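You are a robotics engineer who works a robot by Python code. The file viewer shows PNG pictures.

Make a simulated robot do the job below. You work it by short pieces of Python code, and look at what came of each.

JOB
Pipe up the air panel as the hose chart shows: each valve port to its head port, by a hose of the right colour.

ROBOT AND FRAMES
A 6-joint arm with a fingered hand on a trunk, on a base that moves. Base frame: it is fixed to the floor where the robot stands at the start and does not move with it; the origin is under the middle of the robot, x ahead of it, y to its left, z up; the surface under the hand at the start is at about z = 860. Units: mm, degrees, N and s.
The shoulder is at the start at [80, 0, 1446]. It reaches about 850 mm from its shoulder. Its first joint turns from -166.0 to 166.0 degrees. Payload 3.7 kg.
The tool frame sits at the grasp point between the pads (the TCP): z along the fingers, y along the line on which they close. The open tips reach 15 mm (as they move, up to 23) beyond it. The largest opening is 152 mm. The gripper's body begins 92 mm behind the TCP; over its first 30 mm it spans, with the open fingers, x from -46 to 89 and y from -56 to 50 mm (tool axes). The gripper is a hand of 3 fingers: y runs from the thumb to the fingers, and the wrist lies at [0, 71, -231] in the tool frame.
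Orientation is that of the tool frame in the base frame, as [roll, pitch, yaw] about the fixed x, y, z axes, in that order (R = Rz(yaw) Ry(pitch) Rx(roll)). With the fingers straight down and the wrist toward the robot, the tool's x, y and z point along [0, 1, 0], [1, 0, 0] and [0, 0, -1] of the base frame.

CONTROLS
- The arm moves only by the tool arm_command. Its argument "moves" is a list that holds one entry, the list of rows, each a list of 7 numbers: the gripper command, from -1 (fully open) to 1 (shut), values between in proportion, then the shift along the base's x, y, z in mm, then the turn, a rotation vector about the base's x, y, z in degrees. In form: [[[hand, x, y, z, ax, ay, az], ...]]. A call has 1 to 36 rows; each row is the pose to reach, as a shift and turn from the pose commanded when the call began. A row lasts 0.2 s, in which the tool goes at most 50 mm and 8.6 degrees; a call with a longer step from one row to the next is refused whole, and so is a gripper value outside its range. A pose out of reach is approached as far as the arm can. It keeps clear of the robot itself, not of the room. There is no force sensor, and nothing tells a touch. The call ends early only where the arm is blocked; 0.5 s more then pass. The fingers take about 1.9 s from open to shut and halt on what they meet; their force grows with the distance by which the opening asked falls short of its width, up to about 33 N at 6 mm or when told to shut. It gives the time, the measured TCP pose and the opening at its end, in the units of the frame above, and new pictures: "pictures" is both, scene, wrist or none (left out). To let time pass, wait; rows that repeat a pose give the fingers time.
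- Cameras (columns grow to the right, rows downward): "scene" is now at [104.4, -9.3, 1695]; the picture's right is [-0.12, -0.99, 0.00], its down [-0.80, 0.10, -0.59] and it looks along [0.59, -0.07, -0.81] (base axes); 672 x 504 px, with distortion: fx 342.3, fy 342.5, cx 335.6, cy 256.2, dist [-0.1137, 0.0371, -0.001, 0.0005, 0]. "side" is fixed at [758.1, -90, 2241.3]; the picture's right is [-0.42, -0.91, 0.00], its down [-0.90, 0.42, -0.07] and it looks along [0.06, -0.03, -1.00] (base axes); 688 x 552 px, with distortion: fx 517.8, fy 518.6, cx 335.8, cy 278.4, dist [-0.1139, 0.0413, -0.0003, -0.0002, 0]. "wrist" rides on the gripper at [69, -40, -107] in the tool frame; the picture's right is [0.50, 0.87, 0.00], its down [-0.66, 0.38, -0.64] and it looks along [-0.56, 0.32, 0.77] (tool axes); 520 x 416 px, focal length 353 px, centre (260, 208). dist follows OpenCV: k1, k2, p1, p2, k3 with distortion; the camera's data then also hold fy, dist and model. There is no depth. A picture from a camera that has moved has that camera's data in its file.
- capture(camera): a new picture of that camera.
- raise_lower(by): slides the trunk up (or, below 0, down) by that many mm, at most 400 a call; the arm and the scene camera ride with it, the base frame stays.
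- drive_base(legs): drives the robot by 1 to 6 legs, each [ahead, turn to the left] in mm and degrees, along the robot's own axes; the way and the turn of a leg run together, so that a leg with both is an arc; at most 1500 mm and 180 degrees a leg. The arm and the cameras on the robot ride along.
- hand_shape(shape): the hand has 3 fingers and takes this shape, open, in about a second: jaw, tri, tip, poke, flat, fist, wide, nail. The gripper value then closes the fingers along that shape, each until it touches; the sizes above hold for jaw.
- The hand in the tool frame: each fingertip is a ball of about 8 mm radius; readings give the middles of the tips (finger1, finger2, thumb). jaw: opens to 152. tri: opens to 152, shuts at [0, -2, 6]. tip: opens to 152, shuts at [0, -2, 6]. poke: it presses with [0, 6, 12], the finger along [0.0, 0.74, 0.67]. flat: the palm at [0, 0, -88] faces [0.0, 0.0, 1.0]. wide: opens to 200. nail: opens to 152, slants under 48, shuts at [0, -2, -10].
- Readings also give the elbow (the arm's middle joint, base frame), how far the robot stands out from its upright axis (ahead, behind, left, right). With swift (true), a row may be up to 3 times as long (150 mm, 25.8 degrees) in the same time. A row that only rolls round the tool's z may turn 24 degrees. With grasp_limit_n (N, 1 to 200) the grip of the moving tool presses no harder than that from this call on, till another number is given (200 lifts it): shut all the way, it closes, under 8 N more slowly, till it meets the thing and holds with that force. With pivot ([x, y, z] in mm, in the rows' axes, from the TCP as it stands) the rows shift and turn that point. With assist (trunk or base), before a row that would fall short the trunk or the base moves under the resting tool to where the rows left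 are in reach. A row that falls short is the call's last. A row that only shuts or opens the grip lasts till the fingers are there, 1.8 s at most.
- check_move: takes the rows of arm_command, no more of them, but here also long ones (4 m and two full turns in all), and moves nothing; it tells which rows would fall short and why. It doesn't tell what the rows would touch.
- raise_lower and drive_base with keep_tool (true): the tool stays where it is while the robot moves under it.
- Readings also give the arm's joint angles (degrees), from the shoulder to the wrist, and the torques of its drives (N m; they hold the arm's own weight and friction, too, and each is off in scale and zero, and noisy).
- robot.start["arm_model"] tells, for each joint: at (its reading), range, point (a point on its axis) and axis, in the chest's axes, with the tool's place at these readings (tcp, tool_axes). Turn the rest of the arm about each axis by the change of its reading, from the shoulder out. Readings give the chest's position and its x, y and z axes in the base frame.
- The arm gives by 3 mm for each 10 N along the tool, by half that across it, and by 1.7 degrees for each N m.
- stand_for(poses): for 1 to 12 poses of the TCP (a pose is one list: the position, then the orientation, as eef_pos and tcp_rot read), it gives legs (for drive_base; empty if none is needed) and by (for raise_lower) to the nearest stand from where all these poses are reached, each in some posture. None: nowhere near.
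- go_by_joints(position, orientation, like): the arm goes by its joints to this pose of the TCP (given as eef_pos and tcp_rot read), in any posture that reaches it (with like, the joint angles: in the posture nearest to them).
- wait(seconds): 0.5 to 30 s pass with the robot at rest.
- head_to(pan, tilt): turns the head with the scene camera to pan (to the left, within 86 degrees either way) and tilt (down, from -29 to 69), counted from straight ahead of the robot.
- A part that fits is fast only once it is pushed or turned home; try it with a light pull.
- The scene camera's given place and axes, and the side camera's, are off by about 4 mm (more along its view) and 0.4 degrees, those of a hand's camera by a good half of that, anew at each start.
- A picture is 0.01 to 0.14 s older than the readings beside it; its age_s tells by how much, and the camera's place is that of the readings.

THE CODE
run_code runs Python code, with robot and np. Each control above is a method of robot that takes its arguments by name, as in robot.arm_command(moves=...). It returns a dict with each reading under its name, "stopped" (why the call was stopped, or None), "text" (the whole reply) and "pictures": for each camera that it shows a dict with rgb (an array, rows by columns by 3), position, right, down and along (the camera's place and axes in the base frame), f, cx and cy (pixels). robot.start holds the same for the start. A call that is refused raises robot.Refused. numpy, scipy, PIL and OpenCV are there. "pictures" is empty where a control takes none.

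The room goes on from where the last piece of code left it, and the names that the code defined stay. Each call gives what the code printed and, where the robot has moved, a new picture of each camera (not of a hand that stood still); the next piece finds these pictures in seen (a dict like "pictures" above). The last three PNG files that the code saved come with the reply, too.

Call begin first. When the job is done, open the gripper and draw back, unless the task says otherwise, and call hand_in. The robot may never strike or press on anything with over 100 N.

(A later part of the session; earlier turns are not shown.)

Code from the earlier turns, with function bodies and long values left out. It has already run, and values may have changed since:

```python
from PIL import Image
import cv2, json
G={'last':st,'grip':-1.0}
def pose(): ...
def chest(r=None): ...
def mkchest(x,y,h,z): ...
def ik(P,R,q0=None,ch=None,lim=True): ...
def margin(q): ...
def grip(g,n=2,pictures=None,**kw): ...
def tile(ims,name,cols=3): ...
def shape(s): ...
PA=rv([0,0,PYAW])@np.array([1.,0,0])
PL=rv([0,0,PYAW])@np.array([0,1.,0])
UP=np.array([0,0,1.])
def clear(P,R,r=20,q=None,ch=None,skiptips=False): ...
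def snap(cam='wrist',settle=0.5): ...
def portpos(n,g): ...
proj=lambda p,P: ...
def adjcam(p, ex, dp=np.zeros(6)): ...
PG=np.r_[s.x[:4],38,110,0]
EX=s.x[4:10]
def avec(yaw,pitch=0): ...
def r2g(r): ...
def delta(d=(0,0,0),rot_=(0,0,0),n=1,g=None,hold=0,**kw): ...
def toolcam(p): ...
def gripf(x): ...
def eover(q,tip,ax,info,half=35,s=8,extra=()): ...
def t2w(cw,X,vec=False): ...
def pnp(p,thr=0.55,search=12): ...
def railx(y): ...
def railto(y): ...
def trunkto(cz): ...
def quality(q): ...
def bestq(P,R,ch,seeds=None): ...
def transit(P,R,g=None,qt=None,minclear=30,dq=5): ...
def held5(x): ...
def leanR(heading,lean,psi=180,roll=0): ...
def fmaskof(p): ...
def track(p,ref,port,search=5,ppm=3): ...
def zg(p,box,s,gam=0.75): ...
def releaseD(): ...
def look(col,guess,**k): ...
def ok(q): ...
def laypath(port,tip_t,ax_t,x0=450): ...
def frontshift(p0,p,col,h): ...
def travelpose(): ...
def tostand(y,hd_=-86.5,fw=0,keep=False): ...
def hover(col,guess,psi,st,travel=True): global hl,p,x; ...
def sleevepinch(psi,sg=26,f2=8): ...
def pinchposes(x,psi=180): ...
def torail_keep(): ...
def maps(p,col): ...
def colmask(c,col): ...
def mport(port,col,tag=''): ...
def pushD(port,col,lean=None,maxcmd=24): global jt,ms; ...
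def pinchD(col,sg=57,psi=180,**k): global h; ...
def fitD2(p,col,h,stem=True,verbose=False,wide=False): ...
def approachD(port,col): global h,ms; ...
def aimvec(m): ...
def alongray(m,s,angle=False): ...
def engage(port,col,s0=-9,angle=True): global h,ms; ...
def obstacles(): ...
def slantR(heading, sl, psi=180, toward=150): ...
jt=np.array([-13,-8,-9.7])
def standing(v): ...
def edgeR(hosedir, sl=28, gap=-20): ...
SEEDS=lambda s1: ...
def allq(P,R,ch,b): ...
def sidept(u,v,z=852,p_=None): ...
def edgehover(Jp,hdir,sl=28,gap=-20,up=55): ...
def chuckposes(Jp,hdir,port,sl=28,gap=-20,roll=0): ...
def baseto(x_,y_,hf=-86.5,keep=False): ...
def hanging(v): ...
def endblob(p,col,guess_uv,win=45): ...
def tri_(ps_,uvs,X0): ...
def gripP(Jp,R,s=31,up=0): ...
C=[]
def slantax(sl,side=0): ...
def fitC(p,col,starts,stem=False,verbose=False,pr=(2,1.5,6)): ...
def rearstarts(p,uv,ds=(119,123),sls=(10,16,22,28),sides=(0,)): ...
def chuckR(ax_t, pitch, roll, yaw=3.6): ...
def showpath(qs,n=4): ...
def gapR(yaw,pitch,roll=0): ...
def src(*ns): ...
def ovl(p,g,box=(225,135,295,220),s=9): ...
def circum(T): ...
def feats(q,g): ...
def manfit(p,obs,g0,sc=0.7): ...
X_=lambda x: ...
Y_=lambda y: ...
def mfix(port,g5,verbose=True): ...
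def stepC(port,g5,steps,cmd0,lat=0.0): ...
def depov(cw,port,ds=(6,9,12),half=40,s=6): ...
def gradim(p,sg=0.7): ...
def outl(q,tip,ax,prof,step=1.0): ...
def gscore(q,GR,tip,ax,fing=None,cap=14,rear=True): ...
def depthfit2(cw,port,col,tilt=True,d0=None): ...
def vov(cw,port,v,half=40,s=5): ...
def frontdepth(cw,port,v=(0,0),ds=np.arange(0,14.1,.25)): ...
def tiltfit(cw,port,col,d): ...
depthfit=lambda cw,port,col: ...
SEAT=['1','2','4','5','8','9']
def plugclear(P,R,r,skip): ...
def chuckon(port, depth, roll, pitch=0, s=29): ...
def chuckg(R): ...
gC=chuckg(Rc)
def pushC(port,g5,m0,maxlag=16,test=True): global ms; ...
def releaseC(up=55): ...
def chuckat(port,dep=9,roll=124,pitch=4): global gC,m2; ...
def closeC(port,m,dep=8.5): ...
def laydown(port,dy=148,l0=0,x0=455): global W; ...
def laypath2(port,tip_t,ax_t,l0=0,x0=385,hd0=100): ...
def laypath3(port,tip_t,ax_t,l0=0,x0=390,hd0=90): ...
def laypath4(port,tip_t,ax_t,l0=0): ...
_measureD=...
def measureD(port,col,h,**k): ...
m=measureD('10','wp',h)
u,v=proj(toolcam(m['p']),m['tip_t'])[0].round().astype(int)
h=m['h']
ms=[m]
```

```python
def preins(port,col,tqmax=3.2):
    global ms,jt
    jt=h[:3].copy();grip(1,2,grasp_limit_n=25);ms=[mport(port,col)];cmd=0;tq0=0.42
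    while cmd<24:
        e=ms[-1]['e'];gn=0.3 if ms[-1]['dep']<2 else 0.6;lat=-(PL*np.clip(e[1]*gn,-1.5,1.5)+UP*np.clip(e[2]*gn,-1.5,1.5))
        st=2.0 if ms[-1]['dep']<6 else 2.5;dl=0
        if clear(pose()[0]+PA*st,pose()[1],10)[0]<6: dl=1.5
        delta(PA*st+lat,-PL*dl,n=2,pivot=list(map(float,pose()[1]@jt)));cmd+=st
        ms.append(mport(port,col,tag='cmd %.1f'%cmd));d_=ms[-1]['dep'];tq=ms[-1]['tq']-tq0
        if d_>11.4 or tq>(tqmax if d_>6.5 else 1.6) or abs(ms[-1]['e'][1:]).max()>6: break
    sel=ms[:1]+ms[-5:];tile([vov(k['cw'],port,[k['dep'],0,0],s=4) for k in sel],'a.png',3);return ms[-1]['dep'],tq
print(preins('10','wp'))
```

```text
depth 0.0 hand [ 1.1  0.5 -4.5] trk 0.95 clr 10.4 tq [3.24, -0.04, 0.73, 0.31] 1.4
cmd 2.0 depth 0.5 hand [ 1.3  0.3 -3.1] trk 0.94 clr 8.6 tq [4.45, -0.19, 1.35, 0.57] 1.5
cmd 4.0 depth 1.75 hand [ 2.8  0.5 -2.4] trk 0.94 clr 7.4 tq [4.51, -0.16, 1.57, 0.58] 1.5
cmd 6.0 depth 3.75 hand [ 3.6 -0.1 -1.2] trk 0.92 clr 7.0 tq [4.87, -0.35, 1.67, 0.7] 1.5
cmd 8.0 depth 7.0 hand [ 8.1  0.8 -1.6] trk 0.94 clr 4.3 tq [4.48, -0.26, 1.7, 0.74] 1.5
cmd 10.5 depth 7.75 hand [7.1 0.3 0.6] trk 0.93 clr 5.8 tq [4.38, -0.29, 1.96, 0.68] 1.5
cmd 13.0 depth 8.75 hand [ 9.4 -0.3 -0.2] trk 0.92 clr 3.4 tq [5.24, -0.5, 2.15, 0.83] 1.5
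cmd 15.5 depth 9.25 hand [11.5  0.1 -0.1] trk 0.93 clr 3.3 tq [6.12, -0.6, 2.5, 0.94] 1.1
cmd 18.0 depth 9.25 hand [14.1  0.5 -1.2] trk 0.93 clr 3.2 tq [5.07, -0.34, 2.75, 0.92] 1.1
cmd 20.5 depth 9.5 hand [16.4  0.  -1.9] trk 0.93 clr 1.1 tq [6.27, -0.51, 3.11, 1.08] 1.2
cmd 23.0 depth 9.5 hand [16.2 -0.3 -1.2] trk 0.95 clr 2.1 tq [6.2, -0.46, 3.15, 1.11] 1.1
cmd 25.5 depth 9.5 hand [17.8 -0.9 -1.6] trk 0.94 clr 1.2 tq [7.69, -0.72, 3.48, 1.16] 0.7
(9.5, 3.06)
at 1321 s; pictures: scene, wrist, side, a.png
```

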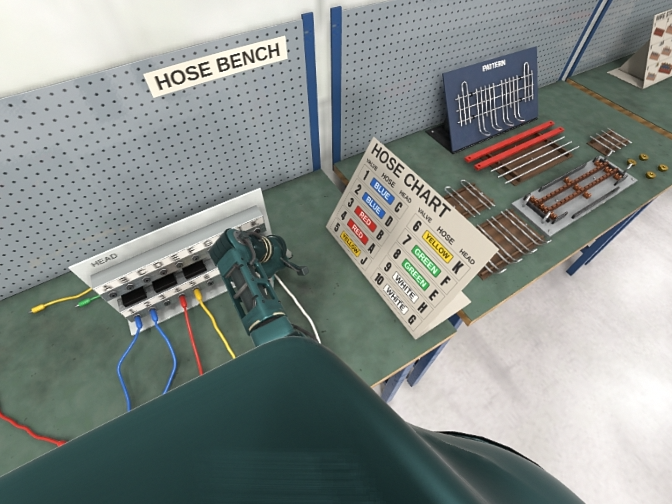

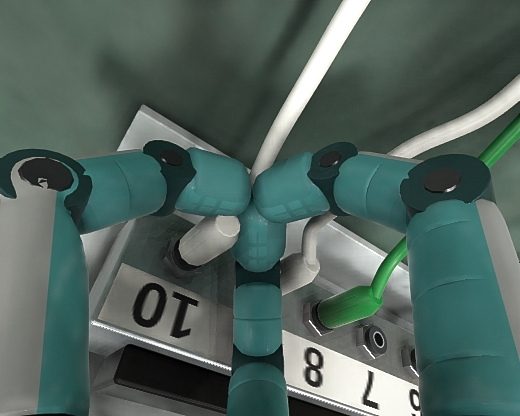

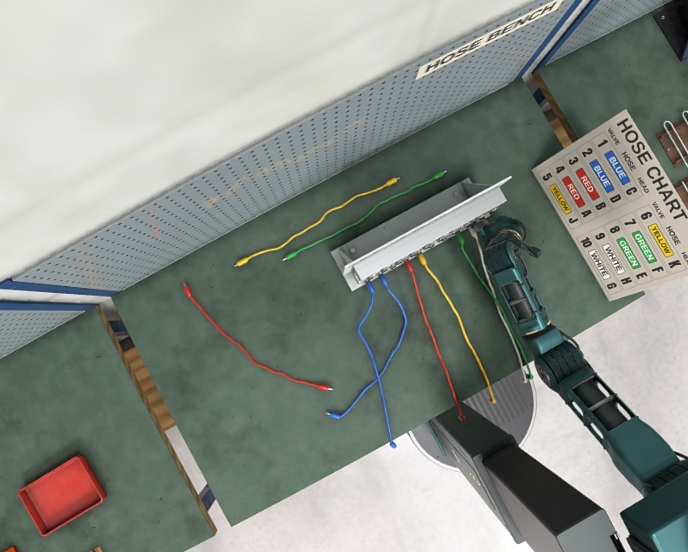

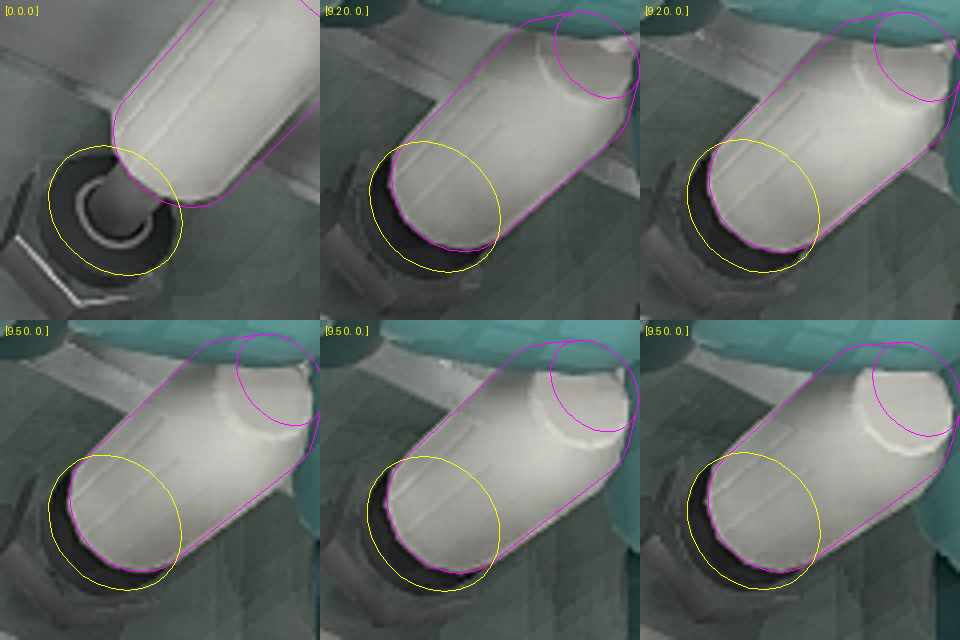

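```python
def unloadD(port,col):
    for k in range(6):
        tq=G['last']['joint torques'][5]-0.42
        if tq<0.45: break
        delta(-PA*min(7,max(2,(tq-0.2)*5)),n=2);m=mport(port,col,tag='unload')
    releaseD()
def tochuck(port,roll=124):
    delta(-PA*70+UP*50,n=3);shape('jaw');grip(r2g(26),2)
    Pc,Rc=chuckon(port,8.5,roll,4);Pp=Pc-PA*60+UP*70
    qt=bestq(Pp,Rc,chest(),seeds=[[-65,10,0,70,74,-59,-28]]);transit(Pp,Rc,qt=qt)
    pa_=snap();cw,names,d_,rms=pnp(pa_);print(names,d_.round(1),rms)
    if len(names)>=2: G['off']=d_[:3].copy()
    return chuckat(port,8.5,roll)
unloadD('10','wp');SEAT.append('10')
m=tochuck('10')
```

```text
unload depth 9.5 hand [16.6  0.4 -1. ] trk 0.94 clr 3.5 tq [5.68, -0.63, 1.92, 0.69] 0.7
unload depth 9.75 hand [13.8  0.4  0.9] trk 0.93 clr 6.9 tq [5.22, -0.82, 1.27, 0.45] 0.7
unload depth 10.5 hand [11.1  0.8  1.7] trk 0.95 clr 8.8 tq [3.66, -0.71, 0.66, 0.29] 0.8
['K'] [-1.2 -1.1 -1.7  0.   0.  -0. ] 0.0014280695748479788
d,l,u [-34.7   -2.14  54.4 ] ang [-0.5 -0.1] rings ['K'] rms 0.00 off [-1.1 -0.4 -0.1  0.  -0.  -0. ] tq [-0.44, 7.48, 1.05, 3.6]
d,l,u [-17.51   0.3    0.11] ang [ 0.1 -0. ] rings [] rms 9.00 off [-0.4  2.7 -0.6  0.   0.   0. ] tq [-0.65, 8.77, 0.96, 3.34]
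front (9.0, 22.5)
at 1344 s; pictures: scene, wrist, side
```

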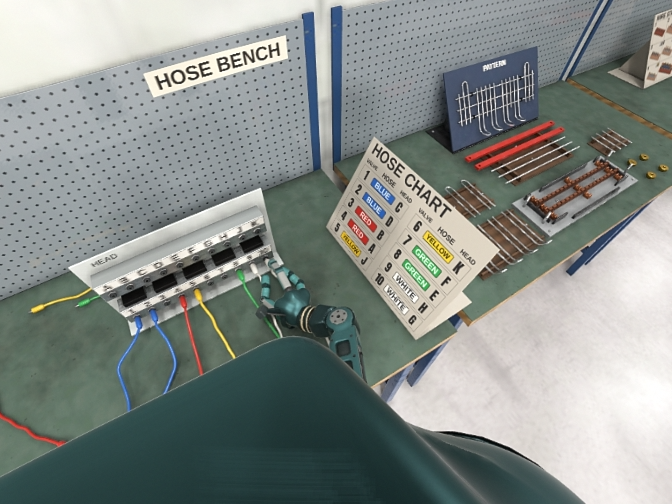

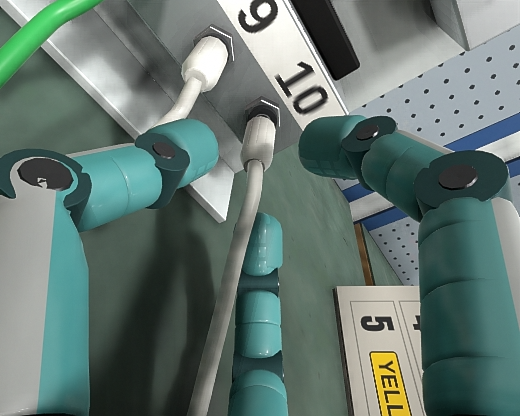

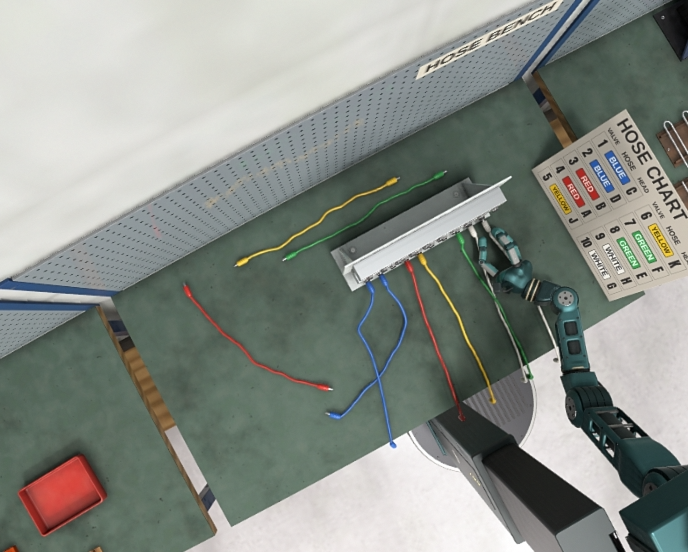

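```python
G['off']=np.array([-1.1,-0.6,-0.7])
def locate(p,port):
    cw,names,d,rms=pnp(p)
    if len(names)<2 and G.get('ref') is not None:
        G['fmask']=fmaskof(p) if False else G['fmask']
        cw,d,sc,_=track(p,G['ref'],port);names=['lab%.2f'%sc]
    return cw,names,d,rms
def mfix(port,g5,verbose=True):
    p=snap();tip_t,ax_t=gripf(g5)
    cw,names,d,rms=locate(p,port);tip=t2w(cw,tip_t);ax=t2w(cw,ax_t,True);e_=tip-portpos(port,PG)
    if len(names)>=2: G['off']=G['off']*0.5+0.5*d[:3]
    m=dict(p=p,cw=cw,g5=g5,tip=tip,ax=ax,e=np.array([e_@PA,e_@PL,e_[2]]),ang=np.degrees([np.arcsin(ax@PL),np.arcsin(ax[2])]),names=names,tip_t=tip_t,d=d)
    an=np.linspace(0,2*np.pi,30);ring=portpos(port,PG)+3.9*(np.outer(np.cos(an),PL)+np.outer(np.sin(an),UP))
    m['im']=eover(cw,tip,ax,None,half=45,s=5,extra=[ring])
    if verbose: print('d,l,u',m['e'].round(1),'ang',m['ang'].round(1),names,'off',d.round(1),'tq',G['last']['joint torques'][:4])
    return m
m=mfix('10',gC);print(frontdepth(m['cw'],'10'),frontdepth(m['cw'],'9'))
tile([vov(m['cw'],n,[frontdepth(m['cw'],n)[0],0,0]) for n in ('10','9')],'a.png',2)
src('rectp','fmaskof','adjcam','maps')
```

```text
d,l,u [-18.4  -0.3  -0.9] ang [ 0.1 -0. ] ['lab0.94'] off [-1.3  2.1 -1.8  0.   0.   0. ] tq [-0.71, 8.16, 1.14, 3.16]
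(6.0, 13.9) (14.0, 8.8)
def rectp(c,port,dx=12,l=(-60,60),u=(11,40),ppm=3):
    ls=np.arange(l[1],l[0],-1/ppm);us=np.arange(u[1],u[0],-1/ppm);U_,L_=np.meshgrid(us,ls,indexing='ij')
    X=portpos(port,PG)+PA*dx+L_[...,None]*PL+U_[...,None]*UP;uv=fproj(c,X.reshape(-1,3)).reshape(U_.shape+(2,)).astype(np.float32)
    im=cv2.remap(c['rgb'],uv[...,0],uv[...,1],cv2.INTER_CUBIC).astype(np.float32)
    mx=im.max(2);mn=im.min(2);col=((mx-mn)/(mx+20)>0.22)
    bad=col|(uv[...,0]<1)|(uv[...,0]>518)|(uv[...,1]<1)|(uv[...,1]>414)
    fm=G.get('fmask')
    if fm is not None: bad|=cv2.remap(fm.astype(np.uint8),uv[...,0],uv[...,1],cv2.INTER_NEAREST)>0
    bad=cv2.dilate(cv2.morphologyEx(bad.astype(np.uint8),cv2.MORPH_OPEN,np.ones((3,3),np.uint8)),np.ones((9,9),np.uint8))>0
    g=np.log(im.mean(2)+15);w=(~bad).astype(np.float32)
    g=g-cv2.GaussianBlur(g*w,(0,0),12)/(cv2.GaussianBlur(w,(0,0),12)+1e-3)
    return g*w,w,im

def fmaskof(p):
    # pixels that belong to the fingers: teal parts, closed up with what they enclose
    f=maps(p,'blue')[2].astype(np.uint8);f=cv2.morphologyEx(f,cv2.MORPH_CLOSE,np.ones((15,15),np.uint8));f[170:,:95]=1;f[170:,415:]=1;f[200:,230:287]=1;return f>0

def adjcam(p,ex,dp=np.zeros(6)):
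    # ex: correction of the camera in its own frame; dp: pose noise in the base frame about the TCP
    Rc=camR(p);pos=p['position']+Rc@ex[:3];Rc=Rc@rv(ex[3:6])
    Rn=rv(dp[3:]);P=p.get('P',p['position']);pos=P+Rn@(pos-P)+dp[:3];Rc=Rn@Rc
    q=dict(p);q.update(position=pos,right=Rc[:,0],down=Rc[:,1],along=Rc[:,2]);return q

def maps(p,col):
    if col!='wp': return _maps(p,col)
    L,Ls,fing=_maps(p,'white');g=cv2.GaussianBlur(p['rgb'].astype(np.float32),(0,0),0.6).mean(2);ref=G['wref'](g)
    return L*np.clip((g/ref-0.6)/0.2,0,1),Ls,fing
at 1344 s; pictures: scene, wrist, side, a.png
```

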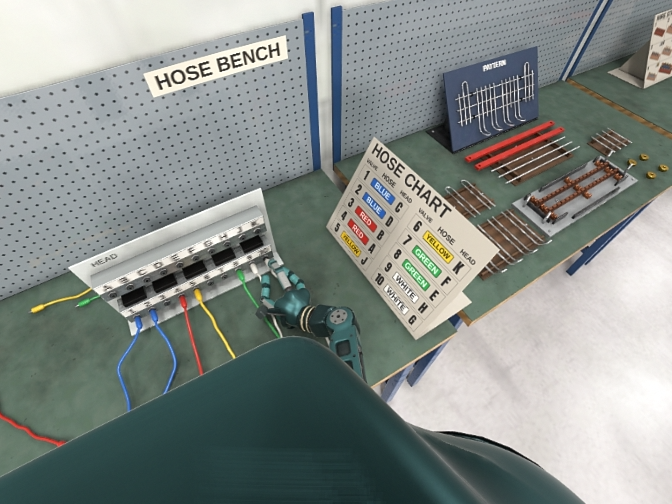

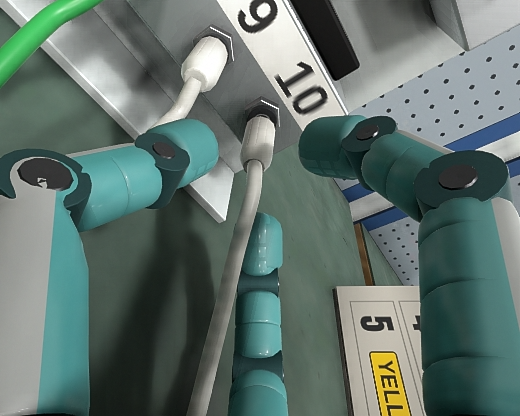

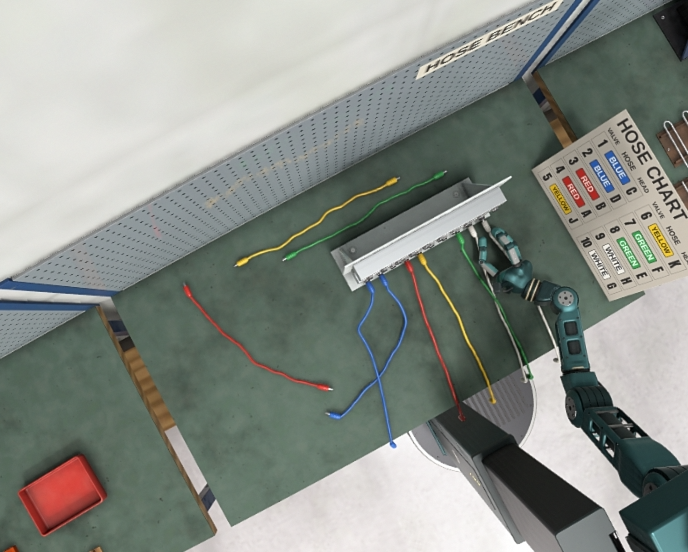

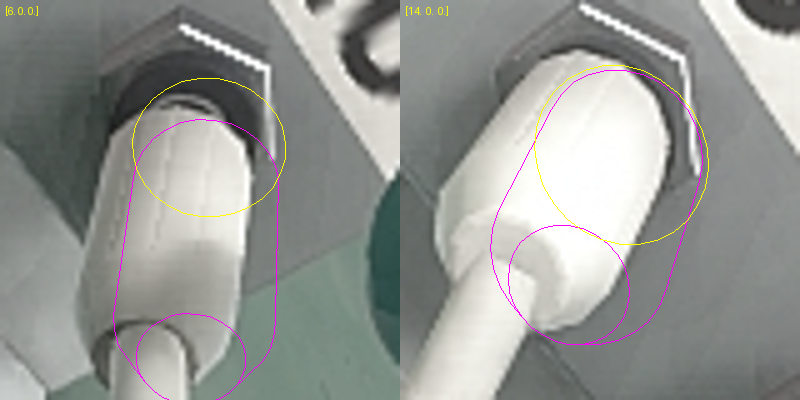

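```python
cw=adjcam(m['p'],EX,np.r_[G['off'],0,0,0]);G['ref']=cw;G['fmask']=None
print(frontdepth(cw,'10'),frontdepth(cw,'9'))
tile([vov(cw,n,[frontdepth(cw,n)[0],0,0]) for n in ('10','9')],'a.png',2)
```

```text
(5.0, 57.8) (12.75, 59.8)
at 1344 s; pictures: a.png
```

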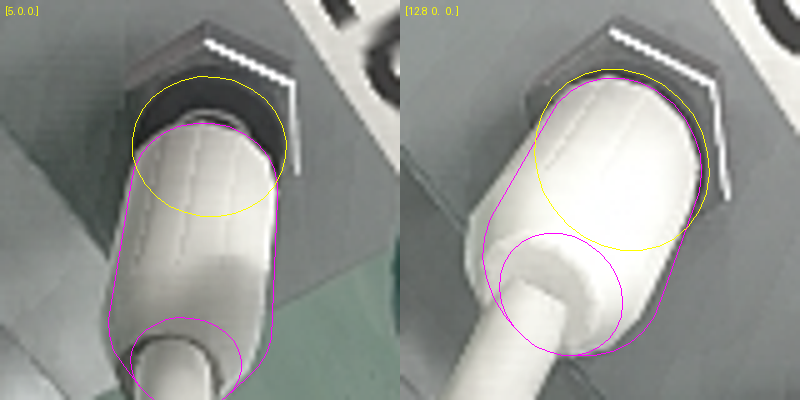

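```python
m=mfix('10',gC)
m2=closeC('10',m,5)
def pushC(port,g5,m0,maxlag=13,test=True):
    global ms
    ms=[m0];cmd=m0['e'][0];ok_=False;fd=[frontdepth(m0['cw'],port)[0]]
    while cmd-ms[-1]['e'][0]<maxlag and cmd<30:
        mm=stepC(port,g5,[2.5],cmd)[0];cmd=mm['cmd'];ms.append(mm);f_=frontdepth(mm['cw'],port);fd.append(f_[0])
        jump=mm['e'][0]>11.3 and mm['e'][0]-ms[-2]['e'][0]>2.6 and ms[-2]['e'][0]>6.5
        if jump or (f_[0]>11.5 and f_[1]>10 and cmd>15 and mm['e'][0]>10.5): ok_=True;break
        if mm['e'][0]>15 or np.abs(mm['e'][1:]).max()>3: break
    n1=len(ms)
    if ok_ and test:
        lag=cmd-ms[-1]['e'][0];ms+=stepC(port,g5,[1.5,-1.5-lag,-5.5,4.5],cmd)
    sel=[ms[0],ms[max(0,n1-2)],ms[n1-1]]+ms[n1+1:] if ok_ else ms[-6:]
    print('front',[frontdepth(k['cw'],port)[0] for k in ms])
    tile([zg(k['p'],(212,115,302,215),4) for k in sel],'a.png',3);return ok_
print(pushC('10',gC,m2))
```

```text
d,l,u [-18.4  -3.    0.2] ang [ 0.1 -0. ] ['lab1.00'] off [-1.1 -0.6 -0.7  0.   0.   0. ] tq [-1.33, 7.51, 1.02, 3.07]
d,l,u [5.9 0.6 0.4] ang [0.1 0.1] ['lab0.96'] off [-1.1 -1.2 -0.6  0.   0.   0. ] tq [-0.93, 9.12, 0.98, 3.31]
(6.25, 48.9)
d,l,u [6.2 0.5 0.3] ang [0. 0.] ['lab0.94'] off [-1.1 -0.4 -2.2  0.   0.   0. ] tq [-0.53, 8.54, 1.14, 3.87]
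(9.25, 19.2) [[10.0, 4.6, 5.8], [-13.5, 6.9, 5.7], [0.4, -11.2, 5.0]]
cmd 8.7 d,l,u [6.6 0.7 0.1] ang [-0. -0.] 1 tq [-1.3, 10.84, 1.12, 2.89, 0.89, 0.23, -0.01] tips [4.  5.7 5. ]
cmd 11.2 d,l,u [6.6 1.1 0.2] ang [ 0.  -0.1] 1 tq [-1.68, 11.14, 0.43, 4.24, 0.96, 0.52, -0.06] tips [4.  5.7 5. ]
cmd 13.7 d,l,u [ 8.   0.6 -0.1] ang [ 0.1 -0. ] 1 tq [-1.88, 12.44, 1.02, 3.49, 1.08, 0.79, 0.16] tips [4.  5.7 5. ]
cmd 16.2 d,l,u [ 8.5  0.7 -0.1] ang [0.1 0.1] 1 tq [-1.48, 13.81, 0.55, 4.1, 0.99, 1.0, 0.08] tips [4.  5.7 5. ]
cmd 18.7 d,l,u [8.5 1.3 0. ] ang [ 0.  -0.1] 1 tq [-1.82, 15.04, 1.17, 4.89, 1.15, 1.11, 0.14] tips [4.  5.7 5. ]
cmd 21.2 d,l,u [13.2  0.8  0.4] ang [ 0.1 -0. ] 1 tq [-1.91, 12.86, 1.23, 3.59, 1.02, 0.73, 0.02] tips [4.  5.7 5. ]
cmd 22.7 d,l,u [13.4  0.8  0.3] ang [0.1 0. ] 1 tq [-2.31, 14.84, 0.99, 4.36, 0.97, 1.04, 0.18] tips [4.  5.7 5. ]
cmd 13.2 d,l,u [13.   0.3  0.5] ang [ 0. -0.] 1 tq [-0.09, 9.11, 1.6, 2.52, 0.71, 0.34, 0.13] tips [6.  5.7 4.8]
cmd 7.7 d,l,u [10.4  0.7  1. ] ang [-0.   0.1] 1 tq [0.13, 4.9, 1.79, 1.96, 0.5, -0.28, 0.19] tips [6.  5.7 4.8]
cmd 12.2 d,l,u [10.7  0.7  0.9] ang [-0.  0.] 1 tq [-1.34, 9.29, 1.42, 2.97, 0.7, 0.19, 0.1] tips [5.5 5.7 4.8]
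front [9.25, 9.0, 8.75, 9.25, 9.0, 9.25, 12.75, 13.0, 13.0, 12.0, 11.75]
True
at 1362 s; pictures: scene, wrist, side, b.png, a.png
```

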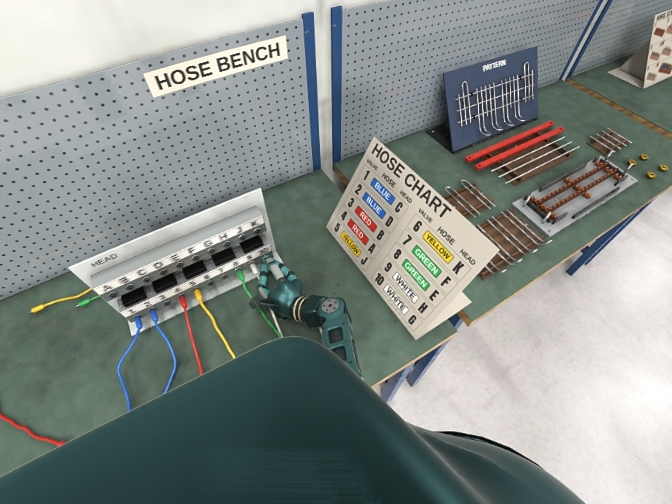

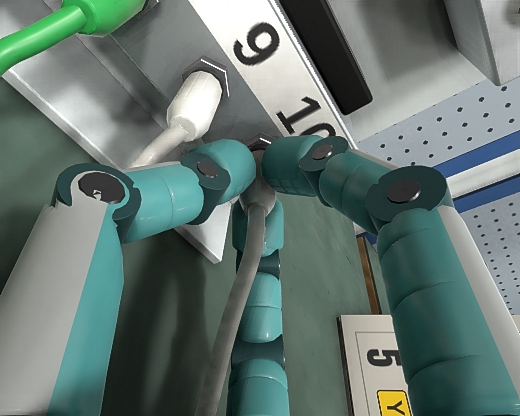

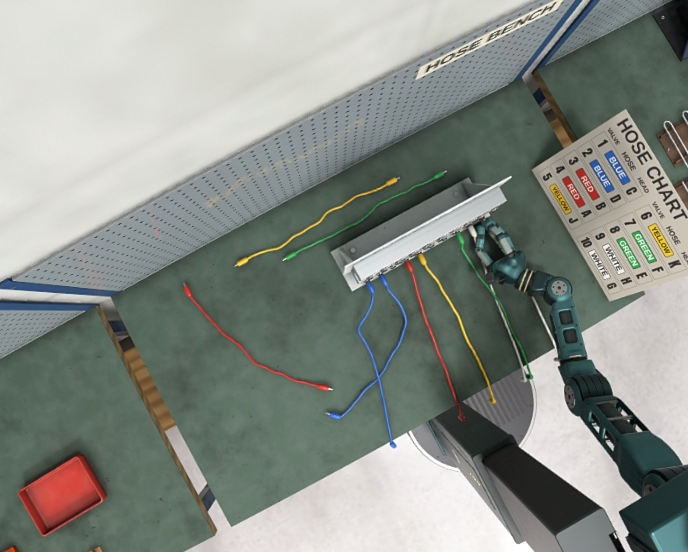

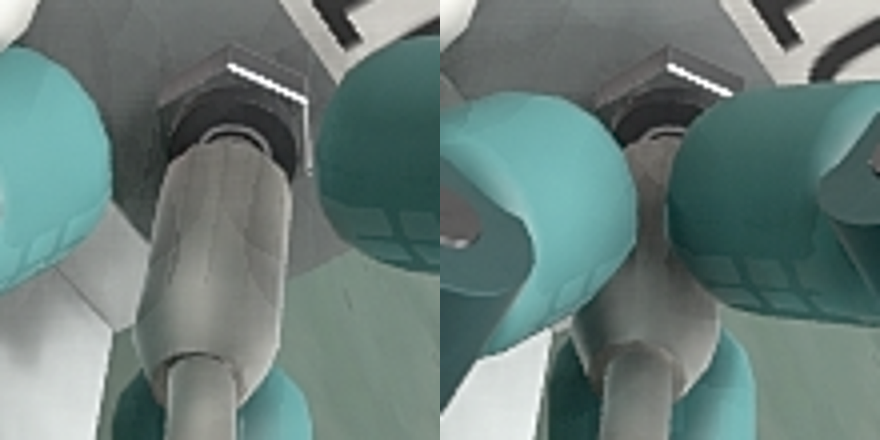

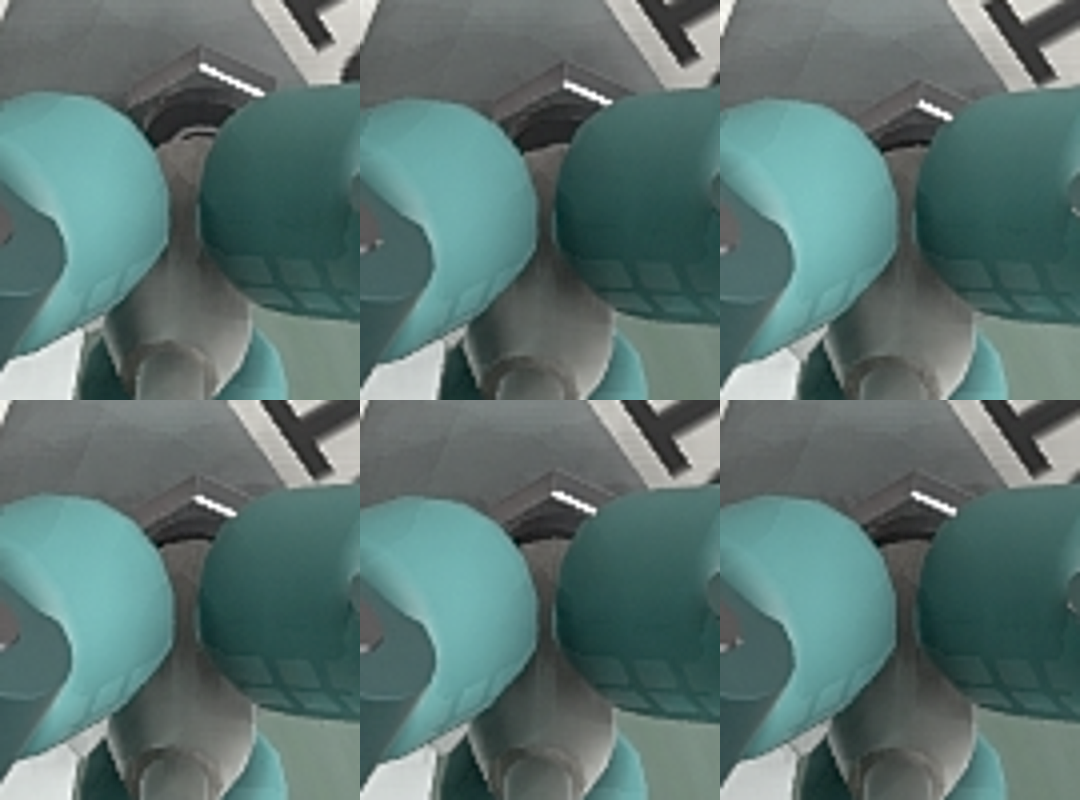

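```python
mm=stepC('10',gC,[5,5,-9],ms[-1]['cmd']);print([frontdepth(k['cw'],'10') for k in mm])
releaseC(up=20)
m=mfix('10',gC);print([(n,frontdepth(m['cw'],n)) for n in ('9','10')])
tile([zg(k['p'],(212,115,302,215),4) for k in mm]+[vov(m['cw'],'10',[12,0,0])[:,:360]],'a.png',4)
```

```text
cmd 17.2 d,l,u [13.   0.5  0.3] ang [0.1 0. ] 1 tq [-1.42, 11.04, 1.31, 3.5, 0.85, 0.63, 0.18] tips [4.8 5.7 4.4]
cmd 22.2 d,l,u [13.5  0.7  0.1] ang [-0.1  0.1] 1 tq [-2.49, 13.83, 0.98, 3.97, 0.81, 1.04, 0.27] tips [4.8 5.7 4.4]
cmd 13.2 d,l,u [12.8  0.4  0.6] ang [0.2 0. ] 1 tq [-1.16, 8.73, 0.69, 3.85, 0.83, 0.1, 0.09] tips [6.3 5.6 5.1]
[(12.25, 18.9), (12.75, 19.5), (13.0, 22.6)]
d,l,u [-31.1   0.2  19.7] ang [ 0.1 -0.1] ['lab0.88'] off [-1.1 -0.8  0.7  0.   0.   0. ] tq [-0.61, 7.85, 1.37, 3.56]
[('9', (13.0, 59.9)), ('10', (12.0, 59.9))]
at 1371 s; pictures: scene, wrist, side, a.png
```

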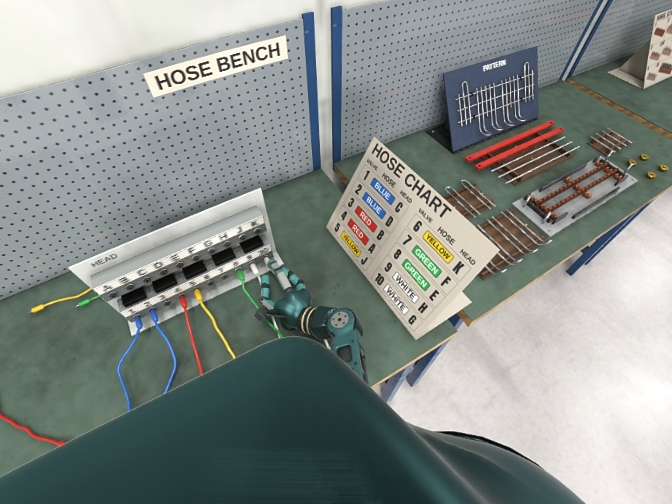

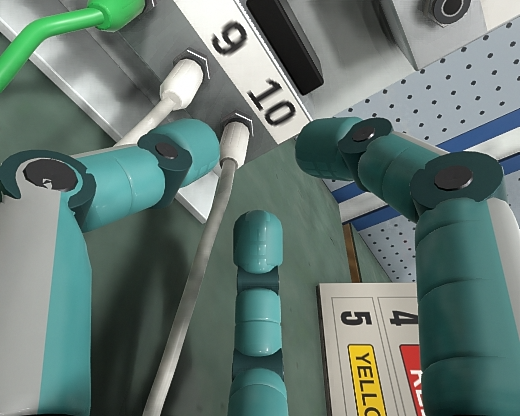

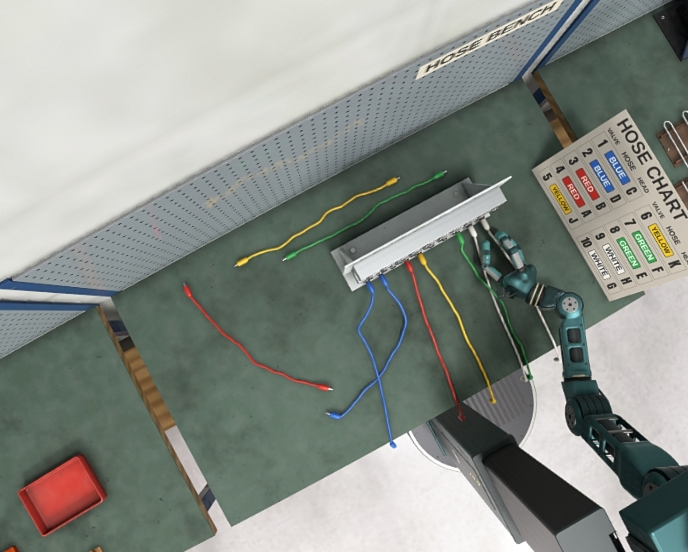

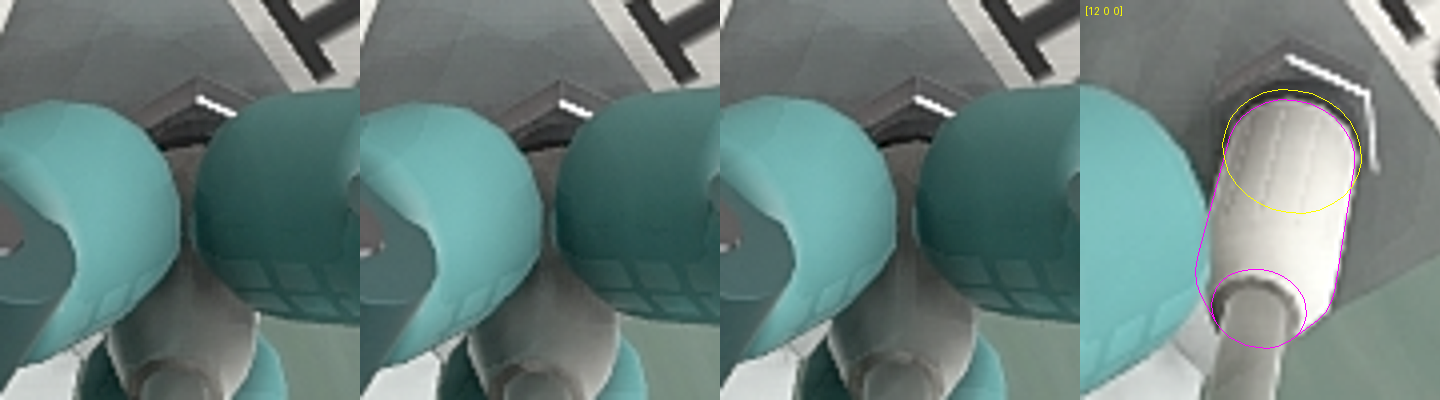

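```python
delta(-PA*20+UP*50,n=3);delta(-PA*60+UP*50,n=3)
g=np.array([578,2,233.]);Pn,Rn=pinchposes(g)[1];print(Pn)
Wt=[(Pn+[0,0,45],Rn),(Pn,Rn),(Pn+[0,0,26],Rn),(Pn+[12,-5,60],leanR(262,14)),(Pn+[20,-10,140],leanR(280,35)),(Pn+[25,-10,240],leanR(292,52)),(Pn+[25,0,340],leanR(298,65)),(Pn+[25,10,430],leanR(305,77)),(Pn+[30,40,508],leanR(312,88))]
for by in (150,220,300,380):
  for cz in (1475,1430):
    ch=mkchest(railx(by),by,-86.5,cz);qs=allq(*Wt[1],ch,(railx(by),by,-86.5))
    if not qs: print(by,cz,'none');continue
    q=qs[0];out=[]
    for P_,R_ in Wt:
        q,e=ik(P_,R_,q,ch);out.append((round(quality(q)),round(e)))
    print(by,cz,qs[0].round(),out)
```

```text
[615.5   45.11 857.3 ]
150 1475 none
150 1430 [ -79.   41.    0.   33.   19. -109.   30.] [(0, 43), (6, 0), (0, 15), (0, 51), (0, 144), (0, 142), (0, 101), (0, 31), (5, 0)]
220 1475 none
220 1430 none
300 1475 none
300 1430 none
380 1475 none
380 1430 none
at 1373 s; pictures: scene, wrist, side
```

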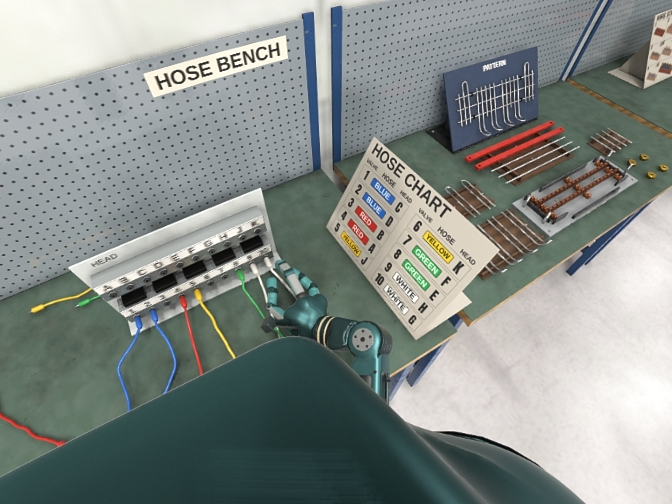

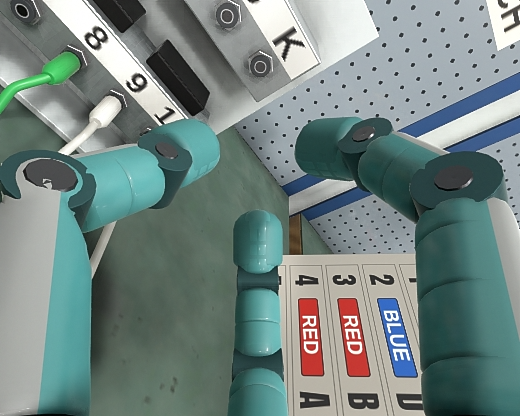

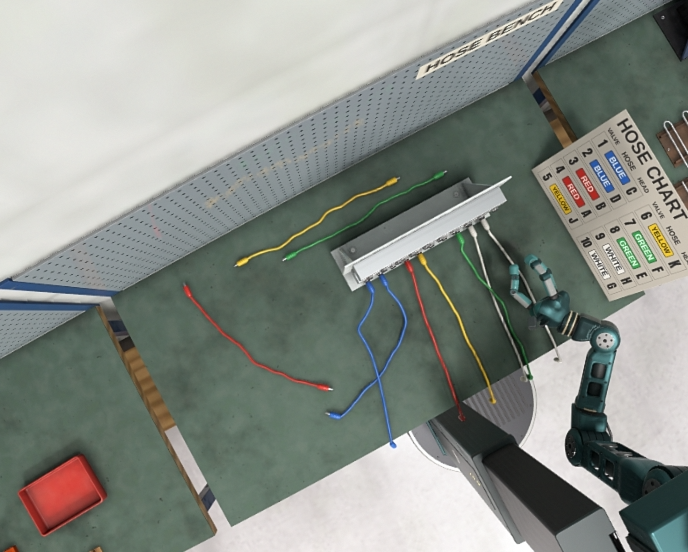

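```python
res=[]
for by in (200,250,300,350):
 for hd_ in (-30,0):
  for fw in (0,30):
   for cz in (1475,1450):
    b_=np.array([railx(by),by,0])+avec(hd_)*fw;ch=mkchest(b_[0],b_[1],hd_,cz);sh=b_+avec(hd_)*80;az=np.degrees(np.arctan2(Pn[1]-sh[1],Pn[0]-sh[0]))
    Wt=[(Pn+[0,0,35],Rn),(Pn,Rn),(Pn+[0,0,24],Rn),(Pn+[0,0,55],leanR(az+305,14)),(Pn+avec(az)*30+[0,0,140],leanR(az+330,37)),(Pn+avec(az)*35+[0,0,240],leanR(az+338,52)),(Pn+avec(az)*35+[0,0,340],leanR(az+341,65))]
    q=np.array([-(az-hd_),37,0,35,0,-105,10.]);out=[]
    for P_,R_ in Wt:
        q,e=ik(P_,R_,q,ch);out.append((round(min(margin(q),q[3]-5)),round(e)))
    res.append((sum(o[1] for o in out),-min(o[0] for o in out),by,hd_,fw,cz,round(az),round(np.linalg.norm(Pn[:2]-sh[:2])),out))
for r in sorted(res)[:8]: print(r)
```

```text
(37, 0, 300, -30, 30, 1475, -30, 402, [(0, 10), (12, 4), (2, 0), (0, 23), (4, 0), (9, 0), (13, 0)])
(50, 0, 300, 0, 0, 1450, -35, 444, [(8, 3), (11, 22), (9, 10), (0, 15), (5, 0), (10, 0), (14, 0)])
(65, 0, 200, 0, 0, 1475, -23, 390, [(0, 26), (8, 0), (0, 6), (0, 33), (3, 0), (8, 0), (12, 0)])
(71, 0, 200, -30, 0, 1475, -17, 386, [(0, 27), (7, 0), (0, 9), (0, 35), (3, 0), (8, 0), (12, 0)])
(71, 0, 250, 0, 30, 1475, -32, 389, [(0, 29), (8, 0), (0, 9), (0, 33), (3, 0), (8, 0), (12, 0)])
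(73, 0, 300, 0, 30, 1450, -37, 420, [(0, 27), (12, 3), (0, 4), (0, 39), (3, 0), (8, 0), (13, 0)])
(92, 0, 250, 0, 0, 1450, -30, 415, [(0, 35), (9, 0), (0, 14), (0, 43), (3, 0), (8, 0), (12, 0)])
(107, 0, 250, -30, 30, 1475, -23, 376, [(0, 42), (4, 0), (0, 23), (0, 42), (2, 0), (7, 0), (11, 0)])
at 1373 s; pictures: none, as the robot has not moved
```

```python
def swingpath(Pn,az):
    r_=avec(az);t_=np.cross(UP,r_)
    return [(Pn+r_*4+t_*10+[0,0,33],leanR(az+250,0)),(Pn+r_*5+t_*25+[0,0,45],leanR(az+280,5)),(Pn+r_*30+t_*35+[0,0,68],leanR(az+310,18)),(Pn+r_*55+t_*40+[0,0,143],leanR(az+328,37)),(Pn+r_*60+t_*50+[0,0,243],leanR(az+337,52)),(Pn+r_*60+t_*50+[0,0,343],leanR(az+342,66)),(Pn+r_*65+t_*50+[0,0,433],leanR(az+350,78)),(Pn+r_*80+t_*50+[0,0,508],leanR(az+365,88))]
for by in (20,54,90,120):
    b_=np.array([railx(by),by,0]);sh=b_+avec(-86.5)*80;az=np.degrees(np.arctan2(Pn[1]-sh[1],Pn[0]-sh[0]));o1=[]
    for cz in (1475,1460,1445):
        ch=mkchest(b_[0],b_[1],-86.5,cz);q=np.array([-95,37,0,35,26,-100,40.])
        for P_ in (Pn+[0,0,42],Pn-[0,0,4]):
            q,e=ik(P_,Rn,q,ch);o1.append((round(min(margin(q),q[3]-5)),round(e)))
    ch=mkchest(b_[0],b_[1],-86.5,1475);out=[]
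    for P_,R_ in swingpath(Pn-avec(az)*15,az):
        q,e=ik(P_,R_,q,ch);out.append((round(min(margin(q),q[3]-5)),round(e)))
    print(by,round(az),o1,out)
```

```text
20 14 [(10, 0), (3, 15), (5, 0), (10, 6), (2, 0), (16, 0)] [(9, 0), (3, 0), (2, 0), (3, 0), (0, 11), (0, 34), (0, 23), (7, 0)]
54 10 [(8, 0), (4, 14), (3, 0), (11, 4), (0, 3), (14, 0)] [(6, 0), (1, 0), (1, 0), (3, 0), (3, 0), (0, 0), (2, 0), (10, 0)]
90 5 [(6, 0), (3, 15), (2, 0), (10, 6), (0, 12), (13, 0)] [(5, 0), (0, 0), (0, 0), (3, 0), (6, 0), (5, 0), (6, 0), (10, 0)]
120 1 [(6, 0), (1, 16), (1, 0), (-2, 7), (0, 16), (14, 0)] [(5, 0), (0, 0), (0, 0), (3, 0), (6, 0), (9, 0), (10, 0), (10, 0)]
at 1373 s; pictures: none, as the robot has not moved
```

```python
travelpose();railto(90);shape('nail');print(G['last']['robot x, y, heading'])
Ph=Pn+[0,0,58];qt,e=ik(Ph,Rn,[-95,33,0,45,26,-108,43]);print(qt,e)
if e>1: Ph=Pn+[0,0,48];qt,e=ik(Ph,Rn,[-95,33,0,45,26,-108,43]);print(qt,e)
transit(Ph,Rn,g=r2g(34),qt=qt);grip(r2g(34),1,grasp_limit_n=200)
x,p,hl=look('red',g)
```

```text
[188.0, 84.7, -86.9]
[ -86.42   35.46    0.     46.39   24.73 -113.69   40.22] 0.002818903121507739
plug [575.3   3.4 231.2] 0.048 0.95
at 1392 s; pictures: scene, wrist, side, b.png
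```

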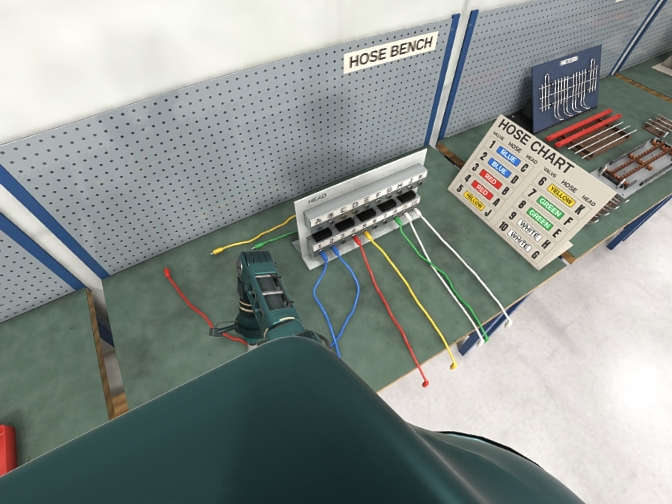

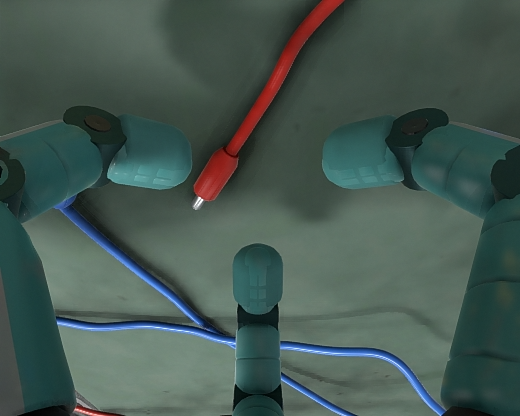

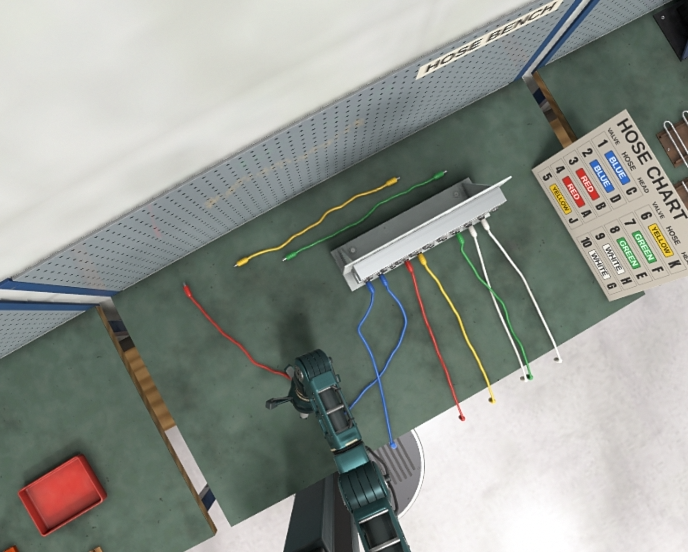

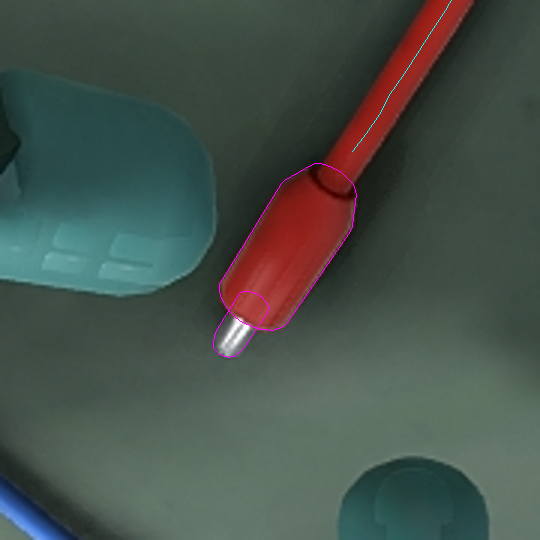

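```python
trunkto(1447)
pinchD('red',lift=(12,10))
h,info=fitD2(C[-1],'red',[-14,-7,-9.7,185,2],wide=True);print(h.round(1),round(info['rms'],2),info['n'],held5(h))
Image.fromarray(eover(toolcam(C[-1]),*held5(h),info,half=45,s=6)).save('/tmp/b.png')
```

```text
[611.44  47.52 865.5 ] [611.04  47.85 865.5 ] 231.24142818371888
down [614.3  45.4 856.8] 24.4 [ 17.4  10.1 -10.4 -17.9   9.3 -11.1  -0.1 -19.7 -11.6]
shut [616.2  45.7 857. ] 8.7 [ 11.1   5.5  -9.7  -9.6   6.3 -10.   -0.2 -12.   -9.6]
lift [613.1  45.8 865.3] 7.5 [ 11.    6.1  -9.1  -9.6   6.3 -10.   -0.2 -12.   -9.6]
lift [613.9  45.5 876.4] 7.5 [ 11.    6.1  -9.1  -9.6   6.3 -10.   -0.2 -12.   -9.6]
firm [613.9  45.5 876.4] 6.4 [ 10.5   5.4  -9.8  -9.5   4.8 -10.8   0.  -10.6 -10.1]
[-16.1  -7.9  -9.7 184.8   5.9] 0.44 99
[-16.4  -7.6  -9.7 189.4   0.6] 0.32 143 (array([-57.85, -14.45,  -9.29]), array([-0.99, -0.16,  0.01]))
at 1402 s; pictures: scene, wrist, side, a.png, b.png
```

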